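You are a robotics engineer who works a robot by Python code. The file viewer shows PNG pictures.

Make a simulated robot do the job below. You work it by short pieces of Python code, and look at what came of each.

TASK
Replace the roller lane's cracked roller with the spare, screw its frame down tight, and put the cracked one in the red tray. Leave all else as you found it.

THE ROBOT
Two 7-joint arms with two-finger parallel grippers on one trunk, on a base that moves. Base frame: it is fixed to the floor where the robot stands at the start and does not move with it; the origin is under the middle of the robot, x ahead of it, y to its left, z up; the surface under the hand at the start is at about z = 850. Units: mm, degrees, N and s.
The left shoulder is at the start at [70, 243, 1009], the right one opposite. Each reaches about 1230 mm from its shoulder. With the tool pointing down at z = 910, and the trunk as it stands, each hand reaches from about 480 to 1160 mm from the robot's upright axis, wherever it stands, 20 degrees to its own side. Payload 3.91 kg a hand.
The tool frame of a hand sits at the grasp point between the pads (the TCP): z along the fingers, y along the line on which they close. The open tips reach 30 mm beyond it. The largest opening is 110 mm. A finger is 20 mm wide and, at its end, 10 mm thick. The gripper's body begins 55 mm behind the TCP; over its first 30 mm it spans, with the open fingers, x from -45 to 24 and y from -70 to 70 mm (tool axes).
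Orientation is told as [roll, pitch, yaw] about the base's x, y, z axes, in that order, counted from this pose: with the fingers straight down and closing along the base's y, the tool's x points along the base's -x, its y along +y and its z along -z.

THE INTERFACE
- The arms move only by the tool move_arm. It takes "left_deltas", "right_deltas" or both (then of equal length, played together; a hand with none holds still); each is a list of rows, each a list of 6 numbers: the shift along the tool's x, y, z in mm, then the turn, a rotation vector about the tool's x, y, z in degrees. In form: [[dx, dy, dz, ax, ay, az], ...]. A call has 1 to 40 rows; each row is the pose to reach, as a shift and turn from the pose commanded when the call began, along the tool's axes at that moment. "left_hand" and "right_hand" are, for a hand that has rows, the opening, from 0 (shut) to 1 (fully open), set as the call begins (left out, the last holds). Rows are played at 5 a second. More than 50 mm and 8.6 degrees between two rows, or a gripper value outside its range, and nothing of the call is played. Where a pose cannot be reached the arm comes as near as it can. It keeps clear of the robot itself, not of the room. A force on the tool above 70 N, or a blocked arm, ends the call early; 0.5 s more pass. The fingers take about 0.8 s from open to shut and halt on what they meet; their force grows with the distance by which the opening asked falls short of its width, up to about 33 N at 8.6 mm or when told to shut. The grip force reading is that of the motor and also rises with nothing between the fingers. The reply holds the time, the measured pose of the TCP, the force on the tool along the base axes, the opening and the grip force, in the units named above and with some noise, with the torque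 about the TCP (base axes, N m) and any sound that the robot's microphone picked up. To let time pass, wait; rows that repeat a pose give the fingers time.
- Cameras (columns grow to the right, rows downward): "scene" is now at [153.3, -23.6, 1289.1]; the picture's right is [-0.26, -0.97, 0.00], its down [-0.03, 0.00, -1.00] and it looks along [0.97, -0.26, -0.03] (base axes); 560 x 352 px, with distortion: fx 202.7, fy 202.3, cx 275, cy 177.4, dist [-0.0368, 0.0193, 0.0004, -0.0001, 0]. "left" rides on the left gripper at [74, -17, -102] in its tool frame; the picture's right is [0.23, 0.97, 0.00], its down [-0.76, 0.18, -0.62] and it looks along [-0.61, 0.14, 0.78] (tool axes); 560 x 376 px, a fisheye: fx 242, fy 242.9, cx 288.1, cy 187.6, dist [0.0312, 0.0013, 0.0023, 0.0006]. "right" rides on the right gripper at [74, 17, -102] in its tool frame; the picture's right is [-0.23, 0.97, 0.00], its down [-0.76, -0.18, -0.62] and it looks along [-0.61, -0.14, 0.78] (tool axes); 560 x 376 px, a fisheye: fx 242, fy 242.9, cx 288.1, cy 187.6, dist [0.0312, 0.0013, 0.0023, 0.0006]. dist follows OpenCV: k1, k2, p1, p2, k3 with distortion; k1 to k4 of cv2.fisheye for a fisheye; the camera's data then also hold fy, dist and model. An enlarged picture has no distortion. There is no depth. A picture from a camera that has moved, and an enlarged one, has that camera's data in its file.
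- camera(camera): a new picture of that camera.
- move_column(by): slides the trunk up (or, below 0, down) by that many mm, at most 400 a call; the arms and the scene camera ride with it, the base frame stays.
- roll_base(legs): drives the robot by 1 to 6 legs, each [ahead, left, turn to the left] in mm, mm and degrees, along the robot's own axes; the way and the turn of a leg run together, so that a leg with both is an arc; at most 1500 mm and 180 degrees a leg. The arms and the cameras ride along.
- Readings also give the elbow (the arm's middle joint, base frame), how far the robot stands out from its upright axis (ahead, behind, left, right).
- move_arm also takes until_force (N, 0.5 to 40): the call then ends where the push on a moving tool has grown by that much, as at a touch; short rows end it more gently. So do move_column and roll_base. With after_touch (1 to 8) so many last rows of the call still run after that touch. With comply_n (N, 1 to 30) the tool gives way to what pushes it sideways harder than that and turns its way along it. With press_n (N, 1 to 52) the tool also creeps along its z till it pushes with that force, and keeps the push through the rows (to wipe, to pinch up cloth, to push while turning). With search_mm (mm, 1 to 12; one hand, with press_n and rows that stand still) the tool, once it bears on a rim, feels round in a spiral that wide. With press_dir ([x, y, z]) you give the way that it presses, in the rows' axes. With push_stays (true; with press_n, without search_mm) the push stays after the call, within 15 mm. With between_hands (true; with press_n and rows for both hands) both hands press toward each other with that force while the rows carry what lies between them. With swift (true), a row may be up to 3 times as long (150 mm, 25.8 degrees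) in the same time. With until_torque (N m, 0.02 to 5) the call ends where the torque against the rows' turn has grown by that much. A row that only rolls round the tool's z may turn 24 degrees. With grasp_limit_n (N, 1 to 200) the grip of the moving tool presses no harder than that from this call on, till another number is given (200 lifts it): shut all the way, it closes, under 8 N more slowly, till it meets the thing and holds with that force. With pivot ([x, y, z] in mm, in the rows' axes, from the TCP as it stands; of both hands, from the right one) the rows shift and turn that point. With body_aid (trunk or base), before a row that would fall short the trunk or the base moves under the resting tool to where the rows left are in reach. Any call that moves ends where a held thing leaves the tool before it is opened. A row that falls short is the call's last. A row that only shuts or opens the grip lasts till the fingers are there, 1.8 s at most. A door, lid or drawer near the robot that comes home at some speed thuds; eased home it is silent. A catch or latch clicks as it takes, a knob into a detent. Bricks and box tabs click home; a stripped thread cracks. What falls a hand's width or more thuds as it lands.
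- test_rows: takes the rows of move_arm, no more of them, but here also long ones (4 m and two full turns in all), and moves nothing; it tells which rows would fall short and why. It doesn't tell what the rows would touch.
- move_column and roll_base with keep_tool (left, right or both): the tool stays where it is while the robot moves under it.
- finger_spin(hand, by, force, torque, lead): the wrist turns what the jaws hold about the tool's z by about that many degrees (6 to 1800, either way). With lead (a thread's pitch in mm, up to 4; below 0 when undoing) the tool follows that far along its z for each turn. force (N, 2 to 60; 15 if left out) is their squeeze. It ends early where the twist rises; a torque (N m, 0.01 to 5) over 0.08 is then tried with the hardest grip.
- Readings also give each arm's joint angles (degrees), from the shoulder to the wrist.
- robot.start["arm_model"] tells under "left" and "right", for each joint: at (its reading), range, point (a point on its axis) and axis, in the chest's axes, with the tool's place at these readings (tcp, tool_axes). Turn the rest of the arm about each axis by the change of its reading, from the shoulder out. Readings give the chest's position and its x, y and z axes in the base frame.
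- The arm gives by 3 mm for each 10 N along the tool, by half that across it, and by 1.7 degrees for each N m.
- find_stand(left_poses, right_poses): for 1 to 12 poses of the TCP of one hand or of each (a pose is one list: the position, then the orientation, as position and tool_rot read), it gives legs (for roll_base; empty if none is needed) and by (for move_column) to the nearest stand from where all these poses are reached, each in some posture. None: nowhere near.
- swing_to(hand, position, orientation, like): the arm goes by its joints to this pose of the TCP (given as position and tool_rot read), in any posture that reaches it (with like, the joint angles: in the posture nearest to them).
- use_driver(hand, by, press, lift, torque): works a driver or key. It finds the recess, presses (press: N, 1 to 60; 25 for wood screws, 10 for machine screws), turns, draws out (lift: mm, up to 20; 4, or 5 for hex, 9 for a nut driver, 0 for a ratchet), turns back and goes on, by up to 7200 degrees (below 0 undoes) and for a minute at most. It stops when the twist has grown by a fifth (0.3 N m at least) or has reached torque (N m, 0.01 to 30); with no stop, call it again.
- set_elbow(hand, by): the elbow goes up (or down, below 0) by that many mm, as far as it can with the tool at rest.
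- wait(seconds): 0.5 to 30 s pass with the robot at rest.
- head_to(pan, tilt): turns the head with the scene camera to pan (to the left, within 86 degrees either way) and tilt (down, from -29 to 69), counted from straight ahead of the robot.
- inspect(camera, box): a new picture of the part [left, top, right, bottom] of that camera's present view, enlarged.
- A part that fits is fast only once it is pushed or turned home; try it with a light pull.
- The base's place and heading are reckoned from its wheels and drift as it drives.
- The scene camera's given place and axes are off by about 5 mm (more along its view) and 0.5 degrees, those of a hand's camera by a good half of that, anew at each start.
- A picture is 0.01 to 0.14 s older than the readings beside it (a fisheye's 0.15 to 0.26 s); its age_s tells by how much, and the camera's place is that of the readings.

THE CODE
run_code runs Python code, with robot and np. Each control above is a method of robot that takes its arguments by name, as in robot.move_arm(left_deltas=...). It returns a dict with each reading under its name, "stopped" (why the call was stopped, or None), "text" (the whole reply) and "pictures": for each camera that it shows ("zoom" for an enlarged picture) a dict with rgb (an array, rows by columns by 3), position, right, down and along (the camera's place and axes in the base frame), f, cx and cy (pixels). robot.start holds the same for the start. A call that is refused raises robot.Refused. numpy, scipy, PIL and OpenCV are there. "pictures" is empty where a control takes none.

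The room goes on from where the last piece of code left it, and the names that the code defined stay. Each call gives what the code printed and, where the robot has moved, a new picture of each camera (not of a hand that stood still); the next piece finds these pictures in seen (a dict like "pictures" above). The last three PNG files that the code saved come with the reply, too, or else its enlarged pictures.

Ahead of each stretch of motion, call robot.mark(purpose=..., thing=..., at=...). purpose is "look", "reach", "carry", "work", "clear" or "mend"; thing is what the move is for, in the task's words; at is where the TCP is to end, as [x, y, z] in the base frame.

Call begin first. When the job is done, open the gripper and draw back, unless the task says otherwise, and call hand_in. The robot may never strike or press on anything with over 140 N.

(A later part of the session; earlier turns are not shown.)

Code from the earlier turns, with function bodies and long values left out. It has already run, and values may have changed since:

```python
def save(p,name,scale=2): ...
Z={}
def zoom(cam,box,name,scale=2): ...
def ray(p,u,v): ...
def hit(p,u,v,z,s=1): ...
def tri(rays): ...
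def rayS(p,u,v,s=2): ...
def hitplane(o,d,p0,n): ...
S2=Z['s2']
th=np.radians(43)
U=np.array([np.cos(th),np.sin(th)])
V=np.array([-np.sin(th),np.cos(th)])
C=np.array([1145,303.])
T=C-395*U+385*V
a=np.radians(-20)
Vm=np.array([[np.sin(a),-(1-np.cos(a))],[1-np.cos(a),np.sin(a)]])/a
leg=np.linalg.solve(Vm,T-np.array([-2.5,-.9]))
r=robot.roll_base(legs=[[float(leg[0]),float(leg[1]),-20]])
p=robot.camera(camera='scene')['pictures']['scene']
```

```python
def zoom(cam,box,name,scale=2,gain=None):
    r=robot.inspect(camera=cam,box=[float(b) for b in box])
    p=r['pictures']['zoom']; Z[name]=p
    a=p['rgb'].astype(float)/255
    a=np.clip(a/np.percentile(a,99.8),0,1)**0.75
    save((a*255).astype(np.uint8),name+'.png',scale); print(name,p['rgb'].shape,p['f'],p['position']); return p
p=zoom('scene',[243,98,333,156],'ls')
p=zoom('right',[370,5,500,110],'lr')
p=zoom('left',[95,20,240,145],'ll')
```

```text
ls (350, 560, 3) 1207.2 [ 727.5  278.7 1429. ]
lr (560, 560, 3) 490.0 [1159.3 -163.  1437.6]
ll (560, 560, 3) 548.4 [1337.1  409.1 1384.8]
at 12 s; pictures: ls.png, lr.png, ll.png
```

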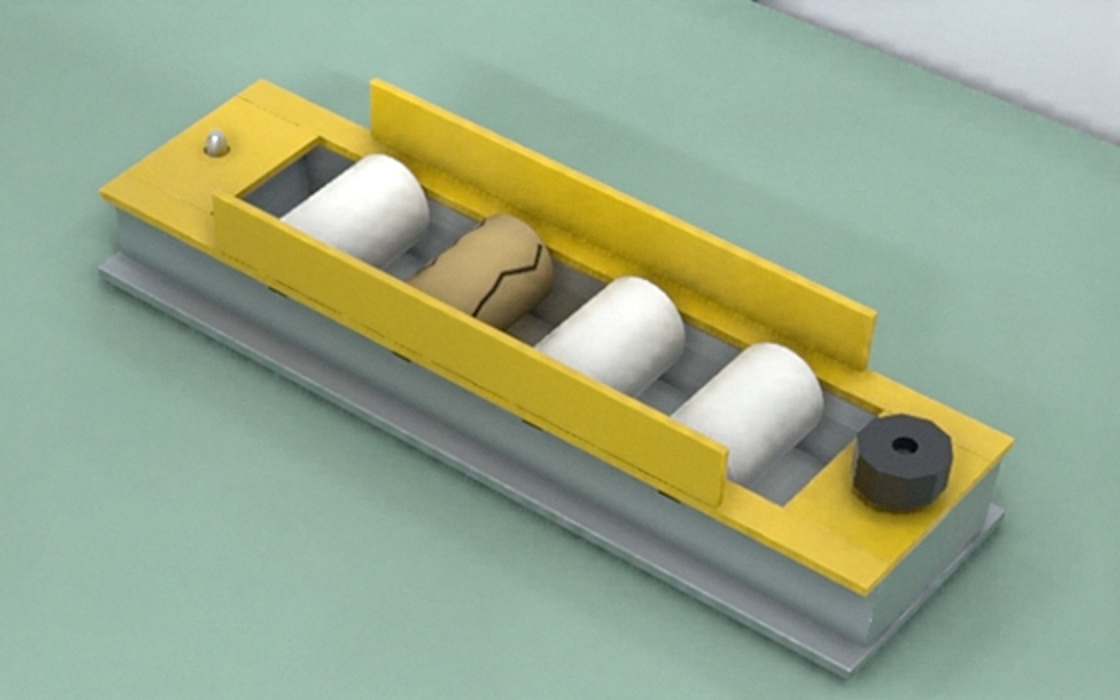

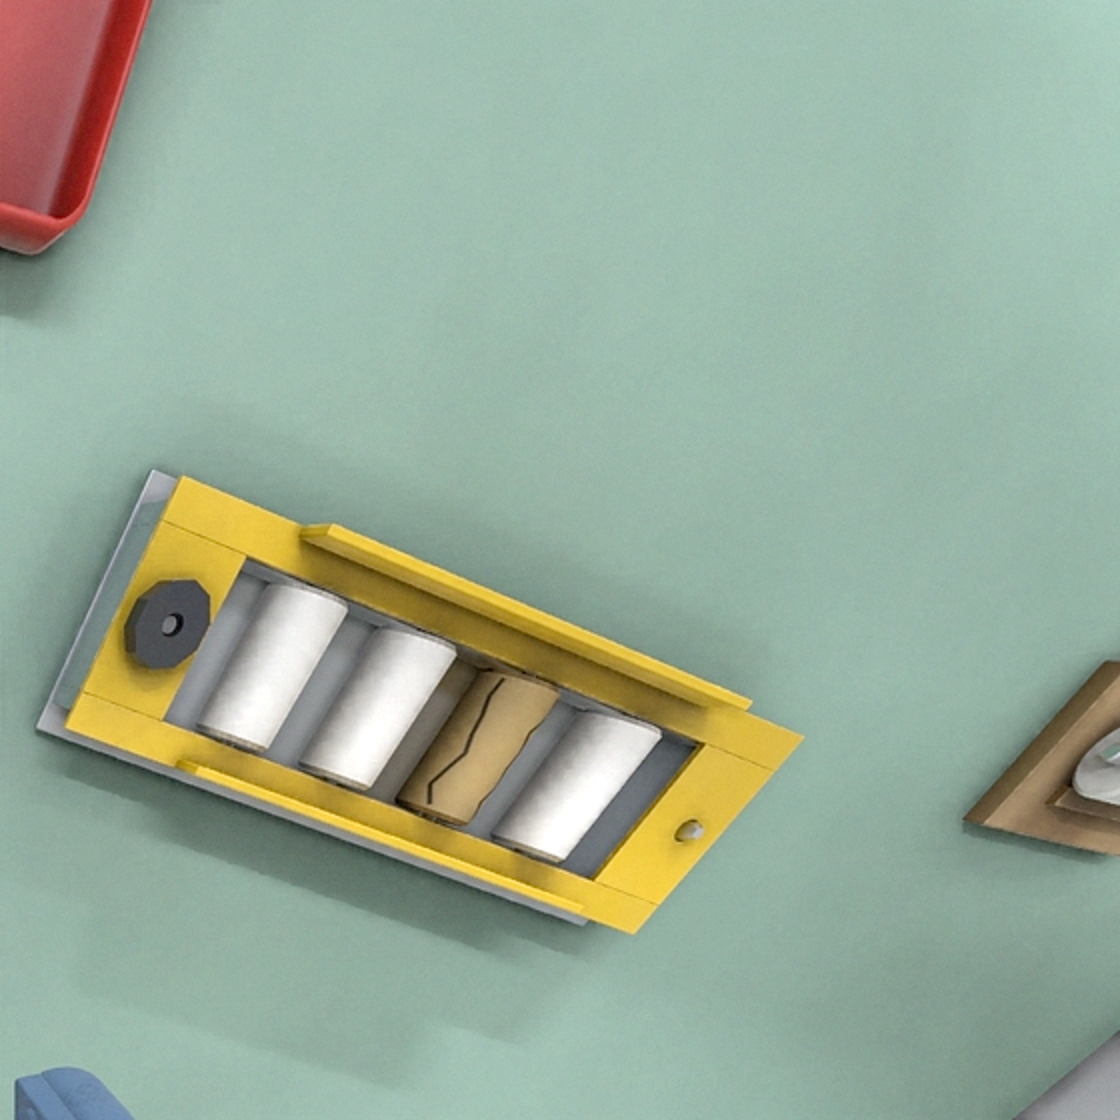

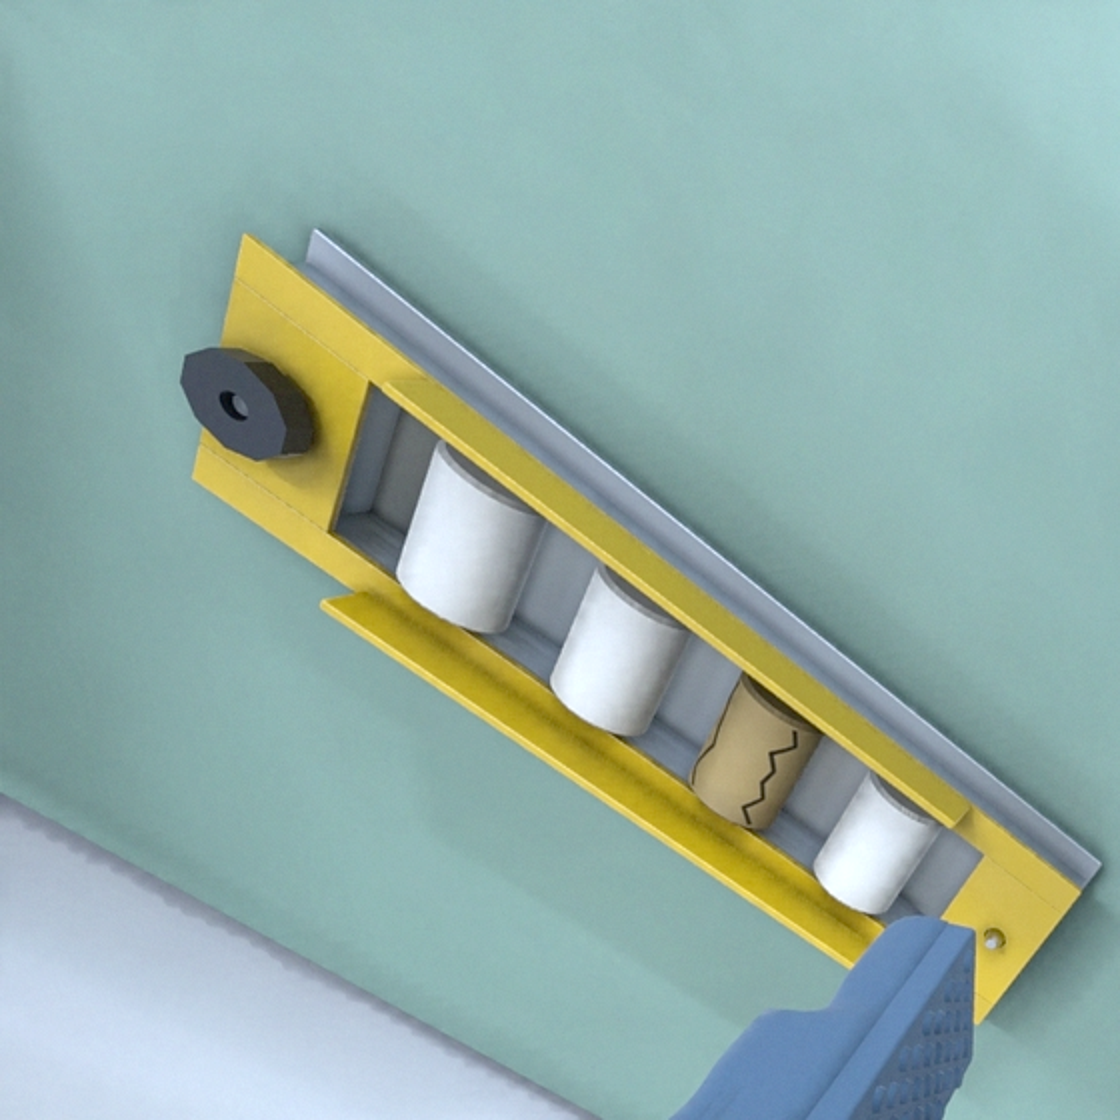

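```python
obs={
'fNn':dict(ls=(866,589),lr=(183,477),ll=(245,235)),
'fFn':dict(ls=(1013,438),lr=(69,726),ll=(192,478)),
'fNp':dict(ls=(100,191),lr=(804,737),ll=(1079,893)),
'fFp':dict(ls=(262,79),lr=(635,934)),
'nut':dict(ls=(904.5,445),lr=(172,624),ll=(234,405)),
'rNn':dict(ls=(724,453),lr=(333,524),ll=(385,383)),
'rFn':dict(ls=(877,311),lr=(196,775),ll=(320,605)),
'rNp':dict(ls=(213,195),lr=(753,701),ll=(956,821)),
'rFp':dict(ls=(376,78),lr=(580,913)),
'wNn':dict(ls=(783,506),lr=(246,557),ll=(369,381)),
'wFn':dict(lr=(164,720),ll=(329,531)),
'wFp':dict(ls=(319,136),lr=(595,880)),
'wNp':dict(lr=(704,743),ll=(982,853)),
'pin':dict(ls=(217,150),lr=(688,831),ll=(994,939)),
'bNn':dict(ls=(849,669),lr=(154,470),ll=(315,230)),
'bFn':dict(ls=(1004,512),lr=(37,728)),
'bNp':dict(ls=(100,268),ll=(1101,865)),
}
P={}
for k,o in obs.items():
    x,e=tri([rayS(Z[c],*uv) for c,uv in o.items()]);P[k]=x
    s=''
    if 'lr' in o and 'll' in o: s=tri([rayS(Z[c],*o[c]) for c in ('lr','ll')])
    print(k,x,e,s)
c=(P['fNn']+P['fFn']+P['fNp']+P['fFp'])/4
d=P['fNp']-P['fNn']+P['fFp']-P['fFn'];a=np.arctan2(d[1],d[0]);print(c,np.degrees(a))
Rl=np.array([[np.cos(a),-np.sin(a),0],[np.sin(a),np.cos(a),0],[0,0,1]])
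for k in P: print(k,Rl.T@(P[k]-c))
p=zoom('scene',[198,92,234,120],'ss')
p=zoom('right',[505,68,548,112],'sr')
p=zoom('left',[280,120,336,172],'sl')
```

```text
fNn [1254.31   38.9   886.3 ] [8.56, 3.05, 6.81] (array([1255.2 ,   43.78,  882.09]), [1.4, 1.4])
fFn [1313.26  -30.37  887.91] [8.76, 3.48, 6.77] (array([1314.63,  -25.78,  883.75]), [1.7, 1.7])
fNp [1510.16  256.57  889.57] [8.34, 3.08, 6.27] (array([1511.76,  262.02,  887.43]), [1.27, 1.27])
fFp [1560.84  181.3   899.43] [3.71, 3.71] 
nut [1297.03   15.38  905.17] [8.51, 2.75, 7.04] (array([1298.07,   20.  ,  900.49]), [1.54, 1.54])
rNn [1298.65   76.44  911.16] [8.59, 3.1, 6.83] (array([1299.74,   81.69,  907.43]), [1.27, 1.27])
rFn [1357.59    6.86  911.55] [8.57, 3.31, 7.29] (array([1359.01,   11.54,  907.34]), [2.49, 2.49])
rNp [1465.75  219.3   912.48] [8.98, 3.13, 7.22] (array([1467.35,  225.21,  909.59]), [1.82, 1.82])
rFp [1516.99  144.27  922.74] [3.6, 3.6] 
wNn [1295.76   54.48  887.16] [8.55, 2.85, 7.0] (array([1296.75,   59.38,  882.83]), [1.56, 1.56])
wFn [1337.13   12.8   883.  ] [2.04, 2.04] (array([1337.13,   12.8 ,  883.  ]), [2.04, 2.04])
wFp [1519.75  165.76  899.15] [3.52, 3.52] 
wNp [1488.57  223.17  886.6 ] [1.57, 1.57] (array([1488.57,  223.17,  886.6 ]), [1.57, 1.57])
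pin [1526.69  210.34  890.08] [8.42, 3.36, 6.31] (array([1528.35,  215.67,  888.  ]), [1.6, 1.6])
bNn [1250.85   40.99  853.7 ] [8.88, 2.96, 7.01] (array([1251.65,   45.91,  849.04]), [1.21, 1.21])
bFn [1311.17  -37.4   862.49] [4.17, 4.17] 
bNp [1513.84  258.32  848.95] [7.36, 7.36] 
[1409.64  111.6   890.8 ] 40.458251262877944
fNn [-165.36   45.48   -4.5 ]
fFn [-165.46  -45.48   -2.9 ]
fNp [170.56  45.08  -1.23]
fFp [160.27 -45.08   8.63]
nut [-148.12   -0.14   14.37]
rNn [-107.27   45.27   20.36]
rFn [-107.57  -45.92   20.75]
rNp [112.58  45.54  21.68]
rFp [102.88 -44.8   31.94]
wNn [-123.72   30.43   -3.64]
wFn [-119.28  -28.13   -7.8 ]
wFp [118.93 -30.24   8.35]
wNp [132.45  33.68  -4.2 ]
pin [153.13  -0.82  -0.72]
bNn [-166.64   49.31  -37.1 ]
bFn [-171.61  -49.48  -28.31]
bNp [174.49  44.02 -41.86]
ss (350, 560, 3) 2473.7 [ 727.5  278.7 1429. ]
sr (560, 560, 3) 327.1 [1159.3 -163.  1437.6]
sl (560, 560, 3) 2089.0 [1337.1  409.1 1384.8]
at 12 s; pictures: ss.png, sr.png, sl.png
```

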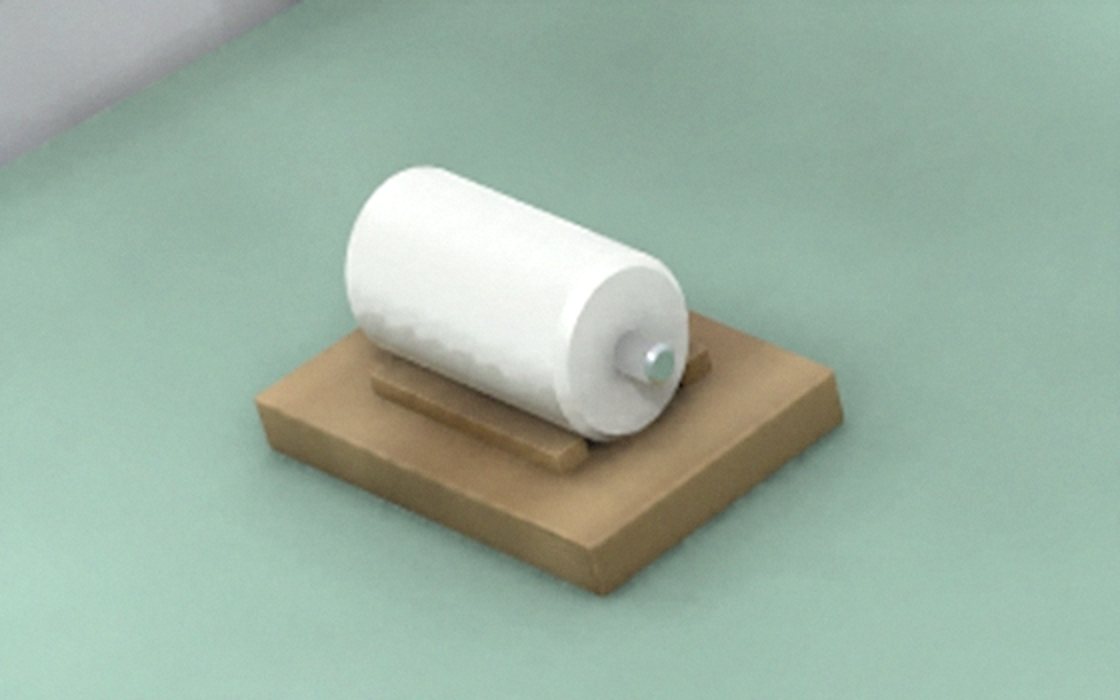

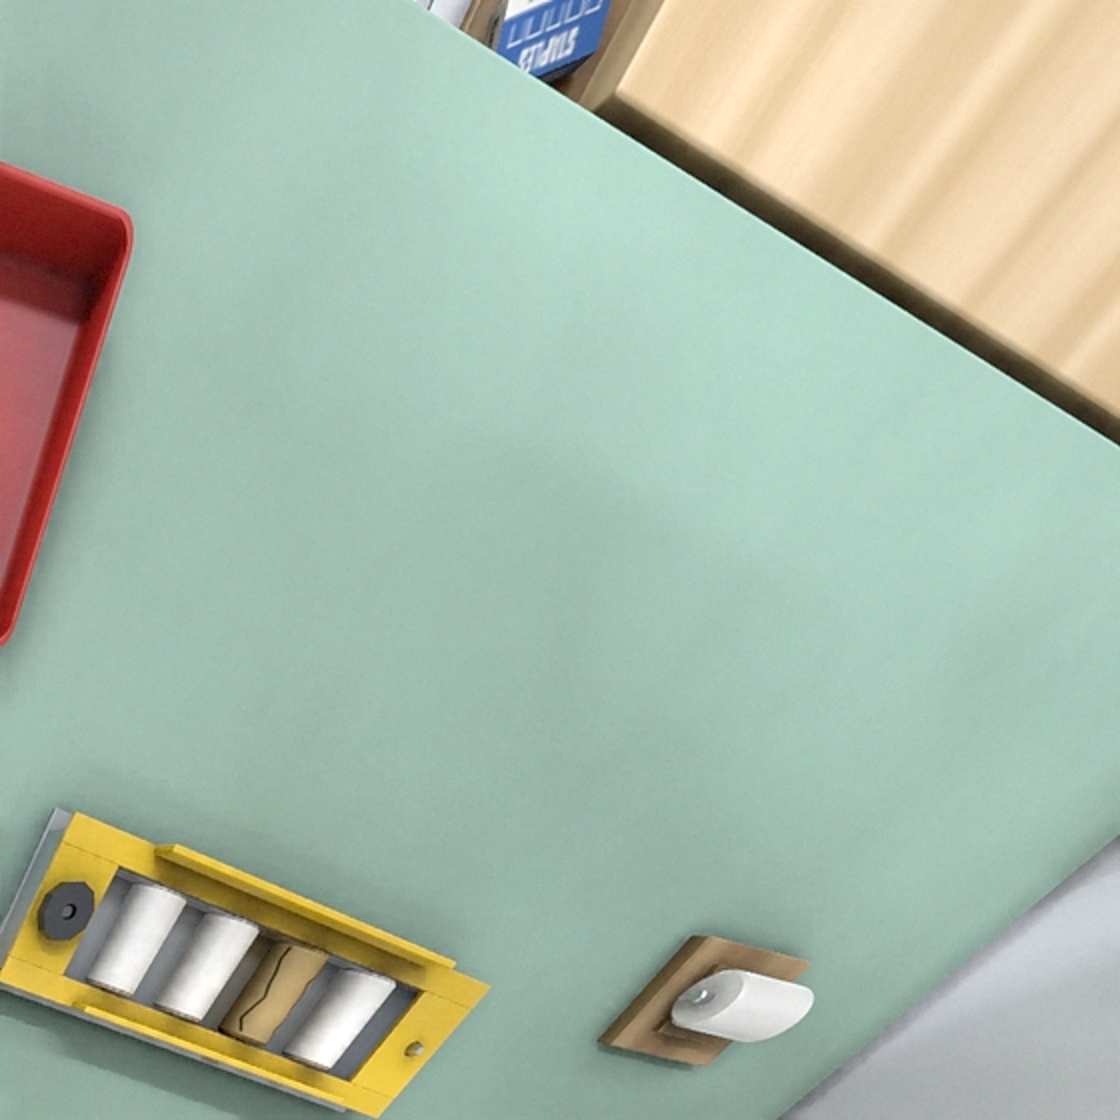

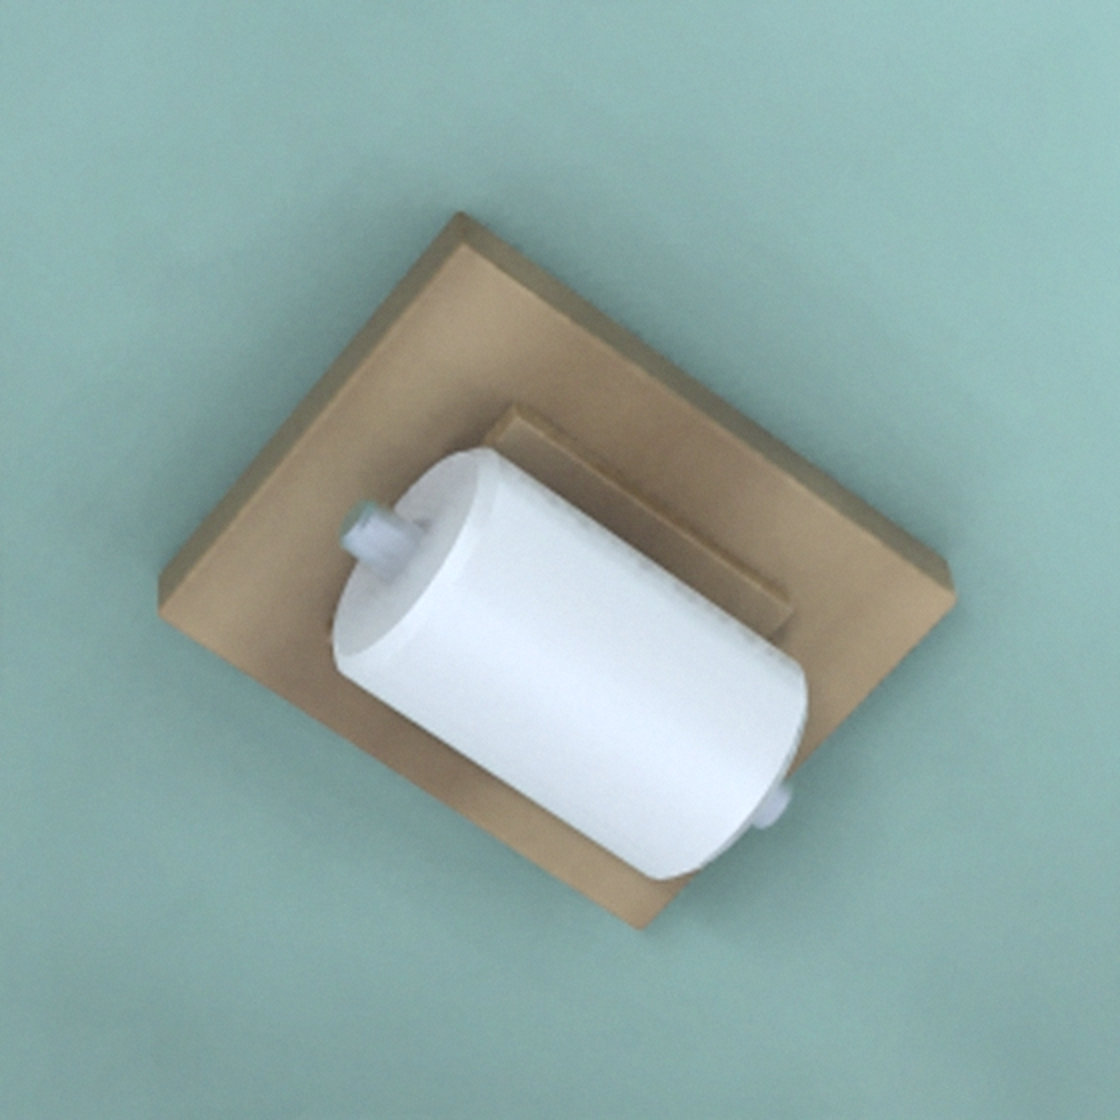

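```python
p=zoom('right',[160,145,230,215],'frA')
p=zoom('right',[360,110,430,180],'frB')
```

```text
frA (560, 560, 3) 1643.5 [1159.3 -163.  1437.6]
frB (560, 560, 3) 1496.3 [1159.3 -163.  1437.6]
at 12 s; pictures: frA.png, frB.png
```

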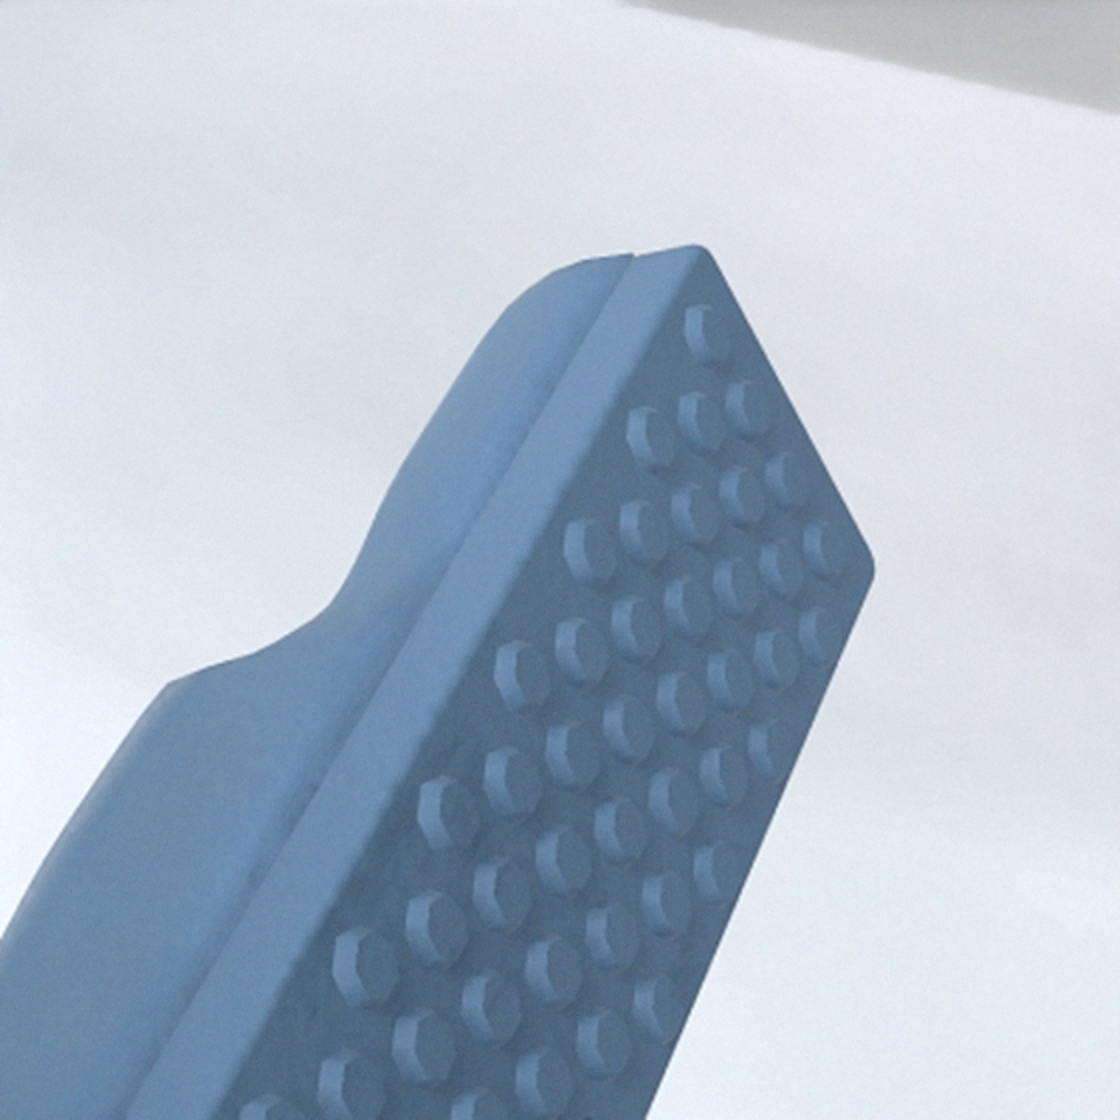

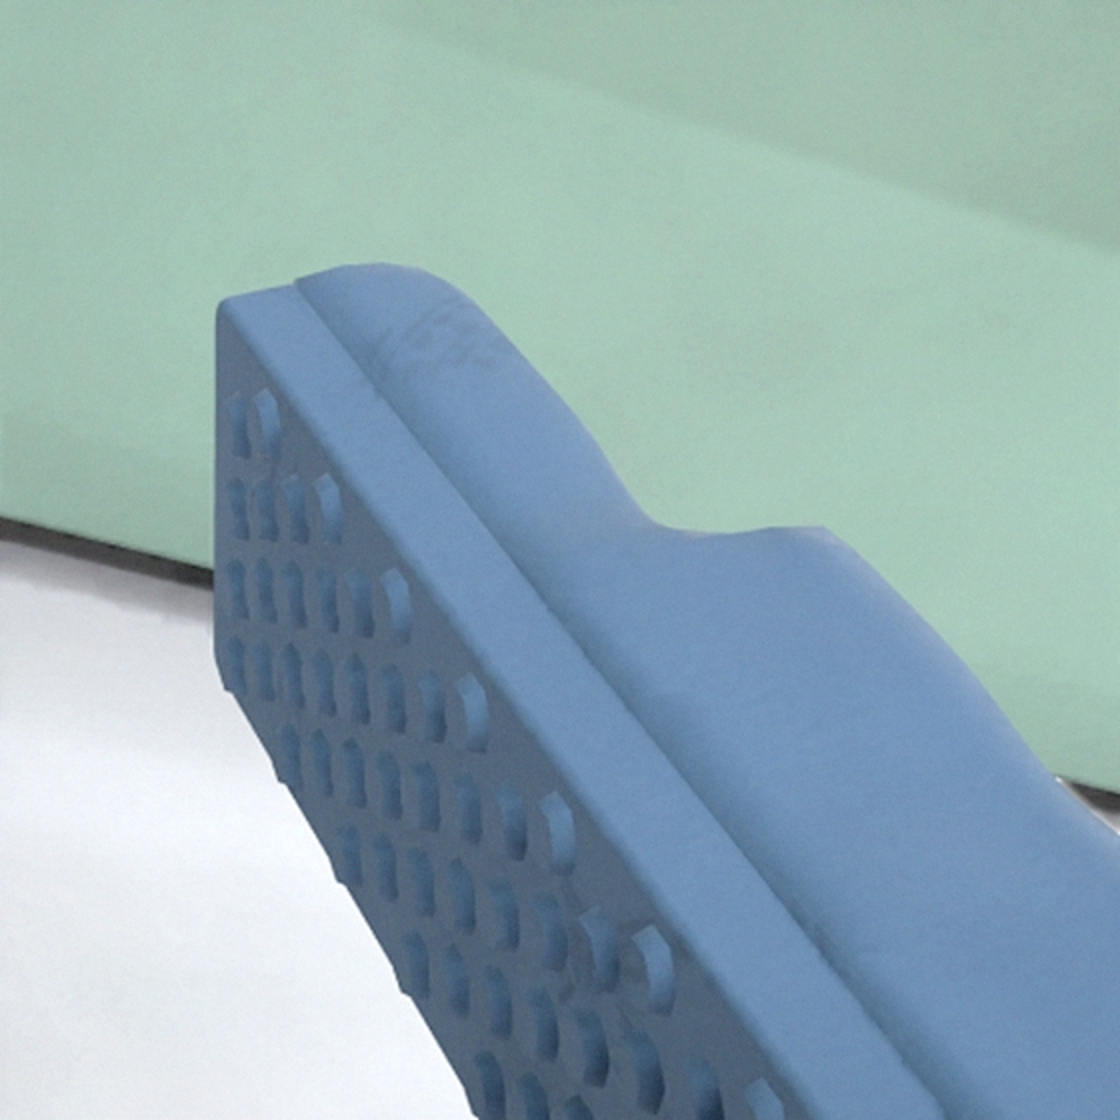

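```python
p=zoom('left',[160,110,230,180],'flA')
p=zoom('left',[350,148,420,218],'flB')
```

```text
flA (560, 560, 3) 1576.6 [1337.1  409.1 1384.8]
flB (560, 560, 3) 1626.2 [1337.1  409.1 1384.8]
at 12 s; pictures: flA.png, flB.png
```

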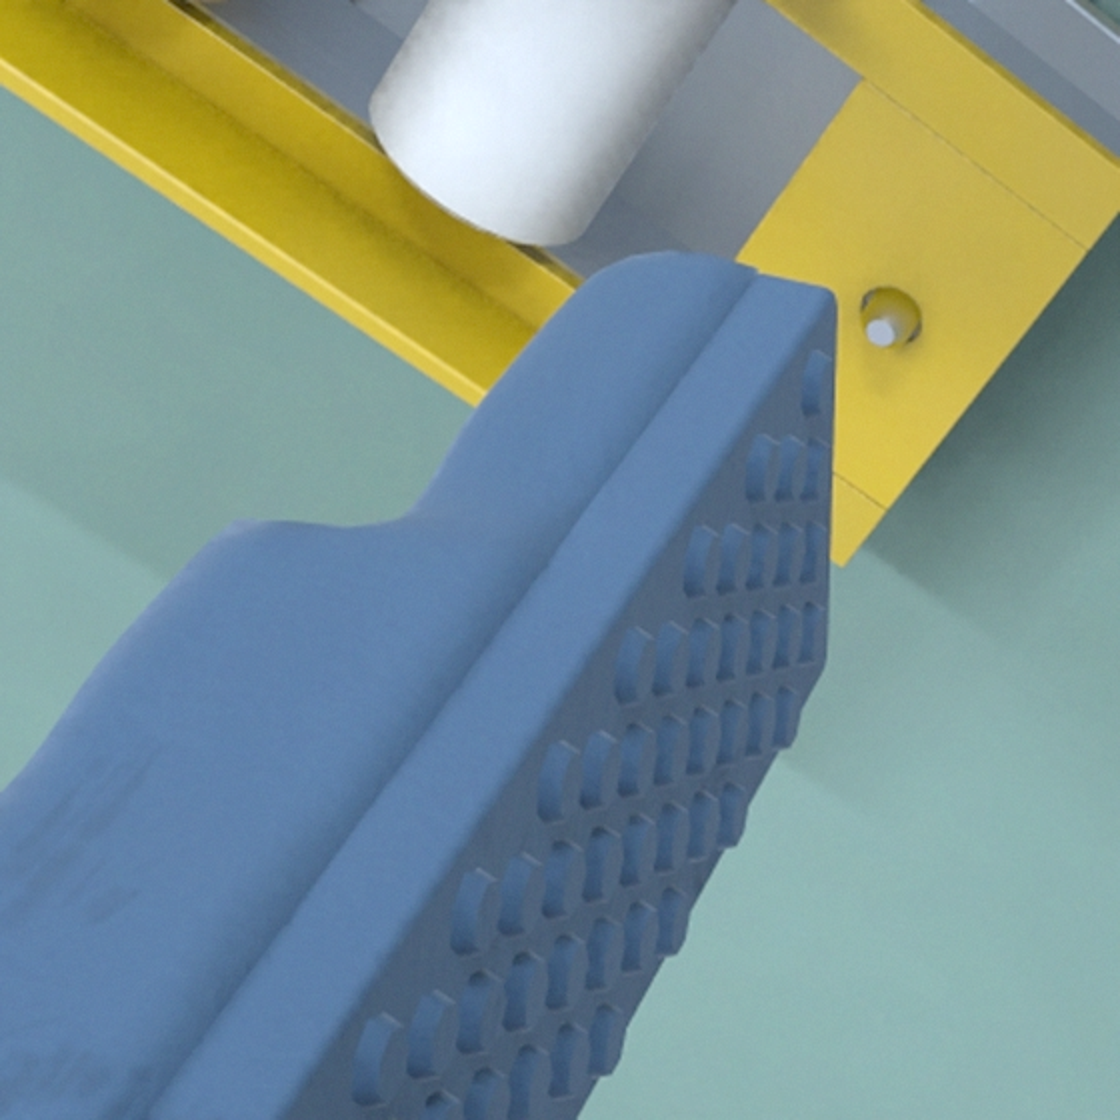

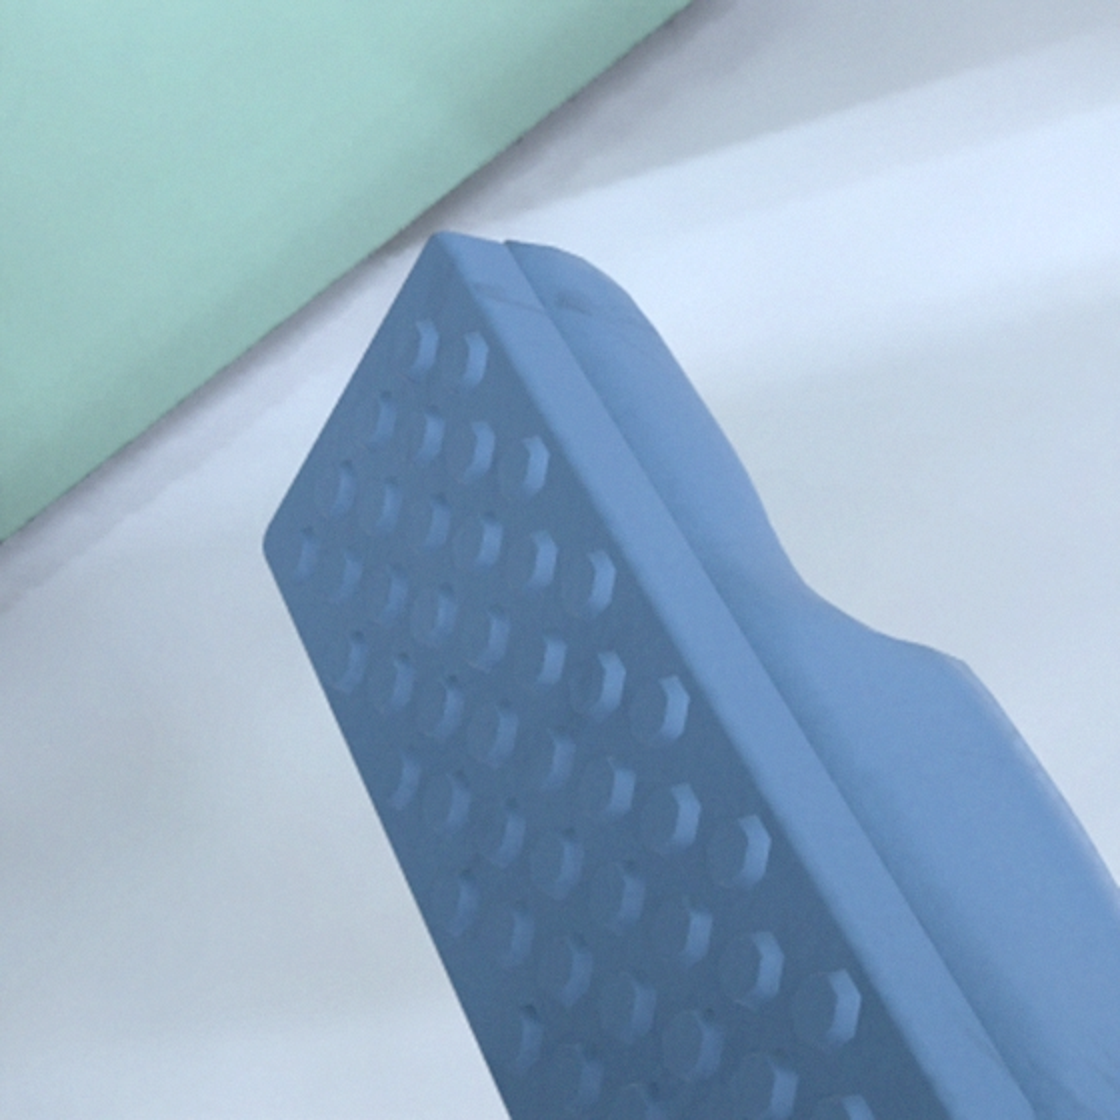

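```python
from scipy.spatial.transform import Rotation as Rot
from scipy.optimize import least_squares
R0m=np.diag([-1.,1,-1])
def Rtool(rpy): return Rot.from_euler('xyz',rpy,degrees=True).as_matrix()@R0m
def rpy_of(R): return Rot.from_matrix(R@R0m.T).as_euler('xyz',degrees=True)
def Rcam(p):
    M=np.array([p['right'],p['down'],p['along']],float).T
    u,s,vt=np.linalg.svd(M);return u@vt
last=r
mount={}
for h,zn in (('left','flA'),('right','frA')):
    out=[]
    for rr,p in ((robot.start,robot.start['pictures'][h]),(last,Z[zn])):
        Rt=Rtool(rr[h+'_tool_rot']);t=np.array(rr[h+'_position'])
        out.append((Rt.T@Rcam(p),Rt.T@(p['position']-t)))
        with np.printoptions(precision=4): print(h,out[-1][1],out[-1][0].T.ravel())
    mount[h]=(Rot.from_matrix([o[0] for o in out]).mean().as_matrix(),np.mean([o[1] for o in out],0))
fing={'right':[('frA',(705,243),(1,-1)),('frA',(878,568),(-1,-1)),('frB',(217,300),(1,1)),('frB',(214,665),(-1,1))],
      'left':[('flA',(836,290),(1,-1)),('flA',(827,667),(-1,-1)),('flB',(435,230),(1,1)),('flB',(260,545),(-1,1))]}
fedge={'right':[('frA',(212,1115),(1,-1)),('frA',(647,1118),(-1,-1)),('frB',(850,1115),(1,1))],
      'left':[('flA',(222,1115),(1,-1)),('flB',(937,1115),(1,1)),('flB',(510,1118),(-1,1))]}
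def cdir(p,uv,s=2):
    u=(uv[0]+.5)/s-.5;v=(uv[1]+.5)/s-.5
    d=np.array([(u-p['cx'])/p['f'],(v-p['cy'])/p['f'],1]);return d/np.linalg.norm(d)
for h in fing:
    Rm,tm=mount[h]
    for n,uv,(sx,sy) in fing[h]+fedge[h]:
        d=Rm@cdir(Z[n],uv)
        print(h,sx,sy,'z=30:',tm+d*(30-tm[2])/d[2],' y=55.5:',tm+d*(55.5*sy-tm[1])/d[1])
```

```text
left [  75.4853  -16.9689 -101.7371] [ 0.2259  0.9742  0.0013 -0.7605  0.1772 -0.6247 -0.6088  0.1401  0.7809]
left [  73.7204  -18.1381 -101.5033] [ 0.2244  0.9745  0.0028 -0.7612  0.1771 -0.6239 -0.6085  0.1379  0.7815]
right [  72.4762   17.2    -100.8737] [-0.2269  0.9739  0.0004 -0.7611 -0.177  -0.624  -0.6076 -0.1419  0.7815]
right [  73.7372   16.6544 -102.0292] [-0.2263  0.9741  0.0001 -0.7615 -0.1769 -0.6236 -0.6074 -0.1412  0.7818]
right 1 -1 z=30: [  8.67 -56.02  30.  ]  y=55.5: [  9.13 -55.5   29.06]
right -1 -1 z=30: [-10.58 -56.1   30.  ]  y=55.5: [ -9.9  -55.5   28.93]
right 1 1 z=30: [ 8.31 54.84 30.  ]  y=55.5: [ 7.18 55.5  32.3 ]
right -1 1 z=30: [-11.01  54.74  30.  ]  y=55.5: [-12.69  55.5   32.63]
right 1 -1 z=30: [ -38.24 -109.67   30.  ]  y=55.5: [  9.4  -55.5  -26.24]
right -1 -1 z=30: [-44.11 -85.5   30.  ]  y=55.5: [ -9.78 -55.5   -8.5 ]
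right 1 1 z=30: [-47.98  89.18  30.  ]  y=55.5: [  8.46  55.5  -31.28]
left 1 -1 z=30: [ 10.11 -50.14  30.  ]  y=55.5: [ -0.5  -55.5   51.64]
left -1 -1 z=30: [ -9.02 -50.16  30.  ]  y=55.5: [-22.73 -55.5   51.58]
left 1 1 z=30: [ 9.26 59.33 30.  ]  y=55.5: [12.52 55.5  23.44]
left -1 1 z=30: [-9.84 59.35 30.  ]  y=55.5: [-5.61 55.5  23.41]
left 1 -1 z=30: [-43.52 -80.66  30.  ]  y=55.5: [  3.58 -55.5  -22.48]
left 1 1 z=30: [-39.71 116.18  30.  ]  y=55.5: [ 12.15  55.5  -29.72]
left -1 1 z=30: [-45.64  91.91  30.  ]  y=55.5: [ -5.64  55.5  -13.78]
at 12 s; pictures: none, as the robot has not moved
```

```python
mount['left']=(mount['left'][0],np.array([74.,-17,-101.7]));mount['right']=(mount['right'][0],np.array([74.,17,-101.7]))
camof={'ls':'scene','lr':'right','ll':'left','ss':'scene','sr':'right','sl':'left','flA':'left','frA':'right'}
obs['fFp']['flA']=(845,567)
def lanepts(q):
    cx,cy,zf,a,L,W,RL,RH,WL,WW,NX,NH,PX,BL,BW,BH,RW=q
    m={'fNn':(-L,W,0),'fFn':(-L,-W,0),'fNp':(L,W,0),'fFp':(L,-W,0),'nut':(-NX,0,NH),'rNn':(-RL,RW-3,RH),'rFn':(-RL,-RW,RH),'rNp':(RL,RW,RH),'rFp':(RL,-RW,RH),
       'wNn':(-WL,WW,0),'wFn':(-WL,-WW,0),'wFp':(WL,-WW,0),'wNp':(WL,WW,0),'pin':(PX,0,0),'bNn':(-BL,BW,-BH),'bFn':(-BL,-BW,-BH),'bNp':(BL,BW,-BH)}
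    R=Rot.from_euler('z',a,degrees=True).as_matrix()
    return {k:R@np.array(v)+[cx,cy,zf] for k,v in m.items()}
cams=['scene','left','right']
def cpose(p,c):
    R=Rcam(p);return R@Rot.from_rotvec(np.radians(c[:3])).as_matrix(),np.array(p['position'])+R@c[3:6]
def fres(h,c,g):
    res=[];Rm,tm=mount[h];R=Rm@Rot.from_rotvec(np.radians(c[:3])).as_matrix();t=tm+Rm@c[3:6]
    for n,uv,(sx,sy) in fing[h]:
        d=R@cdir(Z[n],uv);X=np.array([sx*g[0],sy*g[1],g[2]]);res+=list(np.cross(X-t,d)/0.15)
    for n,uv,(sx,sy) in fedge[h]:
        d=R@cdir(Z[n],uv);nn=np.cross(d,[0,0,1]);nn/=np.linalg.norm(nn);res.append(nn@(np.array([sx*g[0],sy*g[1],0])-t)/0.3)
    return res
def resid(x):
    cal={c:x[6*i:6*i+6] for i,c in enumerate(cams)};g=x[18:21];M=lanepts(x[21:]);res=[]
    for k,o in obs.items():
        for n,uv in o.items():
            R,t=cpose(Z[n],cal[camof[n]]);res+=list(np.cross(M[k]-t,R@cdir(Z[n],uv))/(2.5 if k[0] in 'rp' else 0.5))
    for h in('left','right'): res+=fres(h,cal[h],g)+list(cal[h]/[.35,.35,.35,3,3,4])
    res+=list(cal['scene']/[.5,.5,.5,5,5,8])+list((g-[10,55.3,30])/[.5,.7,.7])
    return np.array(res)
x0=np.r_[np.zeros(18),10,55.3,30,1410,115,885,40.5,168,45,110,25,128,29,150,18,150,171,48,33,45]
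sol=least_squares(resid,x0);x=sol.x;print(sol.cost,x[:18].reshape(3,6),x[18:21],x[21:])
print(np.sqrt(np.diag(np.linalg.inv(sol.jac.T@sol.jac)))[21:25])
cal={c:x[6*i:6*i+6] for i,c in enumerate(cams)};q0=x[21:].copy();M=lanepts(q0);print(M['nut'],M['pin'])
def cray(n,uv,s=2):
    R,t=cpose(Z[n],cal[camof[n]]);return t,R@cdir(Z[n],uv,s)
def chit(n,uv,z,s=2):
    o,d=cray(n,uv,s);return o+d*(z-o[2])/d[2]
for nm,o in dict(b1=dict(ss=(594,548),sl=(466,244),sr=(706,937)),b2=dict(ss=(834,372),sl=(158,609),sr=(611,1045)),b3=dict(ss=(255,401),sl=(956,597),sr=(809,961)),b1b=dict(ss=(605,597),sl=(459,210)),ax=dict(ss=(661,362),sl=(355,520),sr=(691,998))).items():
    print(nm,tri([cray(n,uv) for n,uv in o.items()]))

from scipy.interpolate import CubicSpline
LOG=[]
def upd(r):
    global last
    last=r;LOG.append({k:v for k,v in r.items() if k not in('pictures',)});LOG[-1]['cams']={c:{k:v for k,v in p.items() if k!='rgb'} for c,p in r['pictures'].items()};return r
def show(r,h):
    print('t',r['time'],'stopped:',r['stopped'])
    for k in('position','tool_rot','ft_force','moment','opening','grasp_force','joint angles','elbow'): print(' ',k,r.get(h+'_'+k))
    known=('time','left_','right_','trunk','robot x','stands','chest axes','head')
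    for l in r['text'].split('\n'):
        if not l.startswith(known): print('  |',l)
def pose(h): return np.array(last[h+'_position'],float),Rtool(last[h+'_tool_rot'])
def plan(h,wps,vmax=42,wmax=7.5,blend=40,acc=14,start=None,n=None):
    """wps: list of (xyz,yaw). Smooth, corner-blended path -> rows"""
    p0,R0=start if start is not None else pose(h)
    e0=rpy_of(R0);k=vmax/wmax
    pts=[np.r_[p0,e0*k]]+[np.r_[np.array(p,float),(np.array([0,0,y]) if np.isscalar(y) else np.array(y))*k] for p,y in wps]
    path=[pts[0]]
    for i in range(1,len(pts)-1):
        a,b,c=pts[i-1],pts[i],pts[i+1];la=np.linalg.norm(b-a);lc=np.linalg.norm(c-b)
        bl=blend[i-1] if not np.isscalar(blend) else blend
        A=b+(a-b)/la*min(bl,la*.5);Cc=b+(c-b)/lc*min(bl,lc*.5)
        for t in np.linspace(0,1,15): path.append((1-t)**2*A+2*t*(1-t)*b+t*t*Cc)
    path.append(pts[-1]);path=np.array(path);dd=np.diff(path,axis=0)
    s=np.r_[0,np.cumsum(np.maximum(np.linalg.norm(dd[:,:3],axis=1),np.linalg.norm(dd[:,3:],axis=1))+1e-9)]
    Ltot=s[-1];v=min(vmax,np.sqrt(Ltot*acc));ta=v/acc;T=Ltot/v+ta;N=n or max(1,int(np.ceil(T)))
    rows=[]
    for t in np.linspace(0,T,N+1)[1:]:
        si=.5*acc*t*t if t<ta else (Ltot-.5*acc*(T-t)**2 if t>T-ta else v*(t-ta/2))
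        w=np.array([np.interp(si,s,path[:,j]) for j in range(6)])
        rows.append([float(z) for z in np.r_[R0.T@(w[:3]-p0),np.degrees(Rot.from_matrix(R0.T@Rtool(w[3:]/k)).as_rotvec())]])
    return rows
def go(h,wps,opening=None,hold=0,vmax=42,wmax=7.5,blend=40,acc=14,start=None,**kw):
    rows=plan(h,wps,vmax,wmax,blend,acc,start);rows+= [rows[-1]]*hold
    a={h+'_deltas':rows}
    if opening is not None: a[h+'_hand']=float(opening/110)
    r=upd(robot.move_arm(**a,**kw));show(r,h);return r
nut=M['nut']
rows=plan('right',[([nut[0]-5,nut[1],1230],-20),([nut[0],nut[1],990],-20)],blend=110)
print(len(rows),robot.test_rows(right_deltas=rows)['text'])
S3=Z['s3'];Rr=seen['right'] if 'right' in seen else None
print(tri([rayS(S3,759,165),ray(Rr,346,88)]),hit(S3,674,332,850,2),tri([rayS(S3,1119,272),ray(Rr,75,41)]))
```

```text
26.91421098096296 [[-0.2  -0.44 -0.15 -1.45 -2.14 -0.63]
 [ 0.53 -0.36 -0.49 -3.51  0.33 -1.85]
 [ 0.65  0.   -0.19  0.52  1.08  1.01]] [ 9.58 55.15 30.1 ] [1404.92  115.01  895.04   40.6   166.3    45.16  108.8    23.12  124.62
   30.41  148.95   17.78  149.18  167.94   48.83   33.16   46.07]
[1.49 0.72 2.53 0.08]
[1291.83   18.08  912.82] [1518.19  212.09  895.04]
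b1 (array([1566.87,  404.77,  867.15]), [0.37, 0.17, 0.37])
b2 (array([1615.89,  357.59,  867.88]), [0.42, 0.81, 0.87])
b3 (array([1626.19,  468.51,  868.06]), [0.93, 0.85, 0.56])
b1b (array([1566.22,  404.74,  857.28]), [0.33, 0.33])
ax (array([1596.55,  386.96,  884.84]), [1.37, 0.61, 0.98])
15 every row is in reach
(array([1269.74, -147.74, 1119.45]), [2.84, 2.84]) [1176.63  -42.18  850.  ] (array([ 959.37, -416.3 , 1120.43]), [2.03, 2.03])
at 12 s; pictures: scene
```

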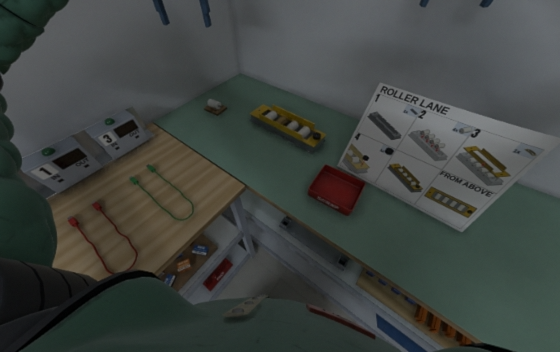

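```python
robot.mark(purpose="reach",thing="thumb nut on the roller lane's frame",at=[1292,18,929])
r=go('right',[([nut[0]-5,nut[1],1250],-20),([nut[0],nut[1],1050],-20)],opening=56,blend=100)
p=zoom('right',[200,10,400,170],'n1');camof['n1']='right'
```

```text
t 15.9 stopped: None
  position [1290.0, 18.7, 1051.2]
  tool_rot [0.1, 0.1, -20.2]
  ft_force [-0.1, -0.3, 0.7]
  moment [-0.03, 0.03, -0.02]
  opening 56.2
  grasp_force 0.2
  joint angles [94.0, 31.6, -93.0, 102.9, 92.7, -88.0, 70.8]
  elbow [930.4, -343.5, 1261.3]
  | right joints allow a turn about the tool's z of: [100.0, -240.0]
  | chest position: [604.2, 312.7, 1229.0]
n1 (560, 560, 3) 527.8 [1228.5   60.2 1154.9]
at 16 s; pictures: scene, right, n1.png
```

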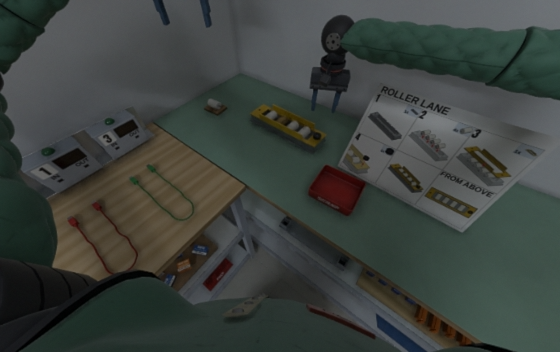

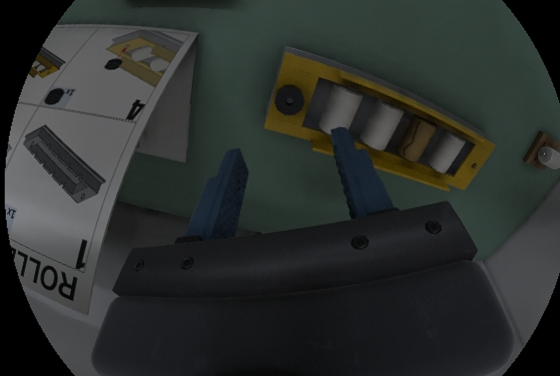

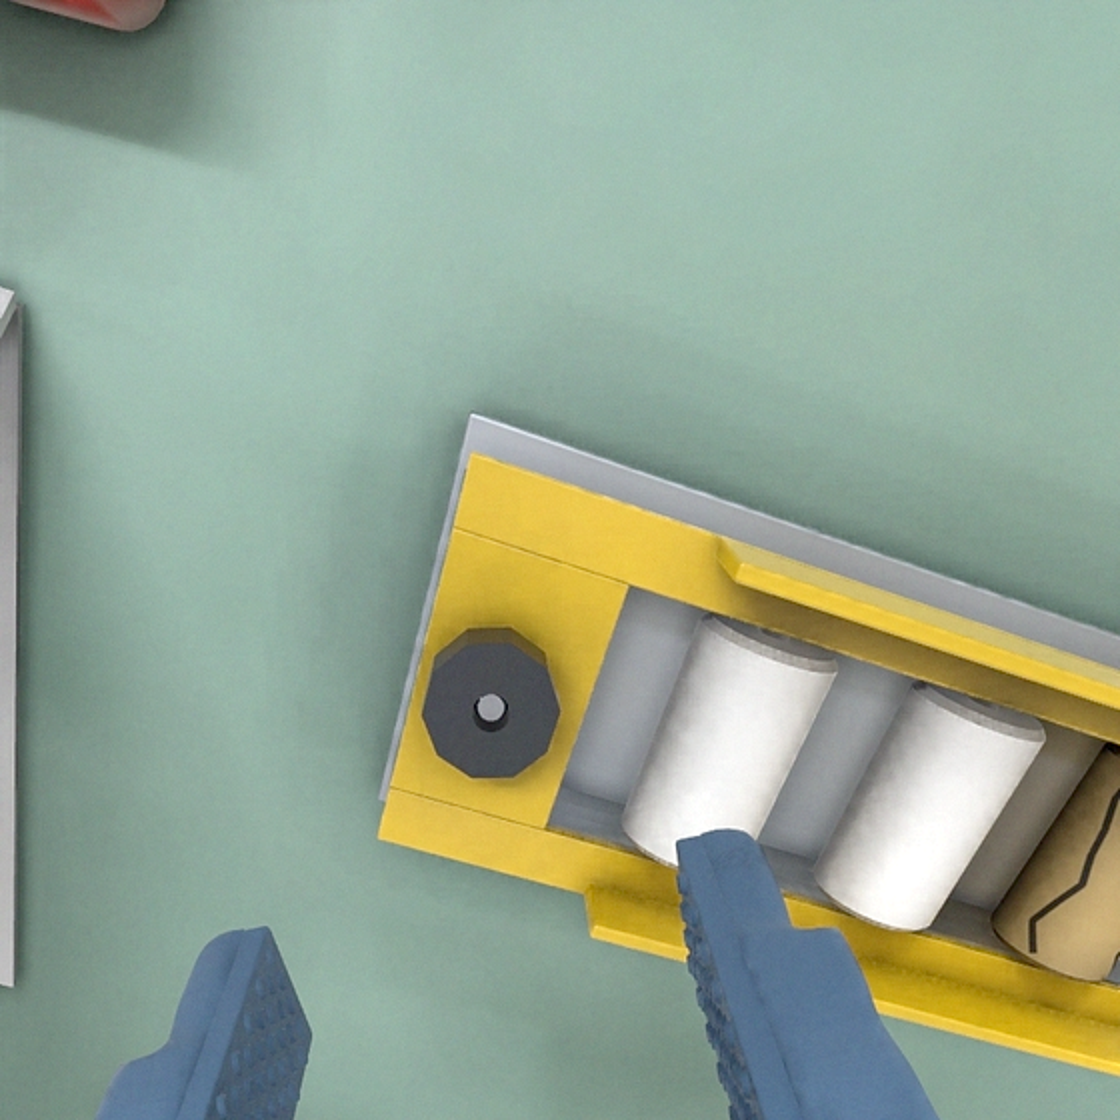

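```python
p=zoom('right',[264,75,316,127],'n1b');camof['n1b']='right'
p=zoom('right',[400,95,505,200],'n1c');camof['n1c']='right'
Rt=Rtool(last['right_tool_rot']);print(Rt.T@(p['position']-last['right_position']), Rt.T@(last['pictures']['right']['position']-last['right_position']))
```

```text
n1b (560, 560, 3) 2089.0 [1228.5   60.2 1154.9]
n1c (560, 560, 3) 719.9 [1228.5   60.2 1154.9]
Traceback (most recent call last):
  File "code18", line 4, in <module>
    Rt=Rtool(last['right_tool_rot']);print(Rt.T@(p['position']-last['right_position']), Rt.T@(last['pictures']['right']['position']-last['right_position']))
                                                                                              ~~~~~~~~~~~~~~~~^^^^^^^^^
KeyError: 'right'
at 16 s; pictures: n1b.png, n1c.png
```

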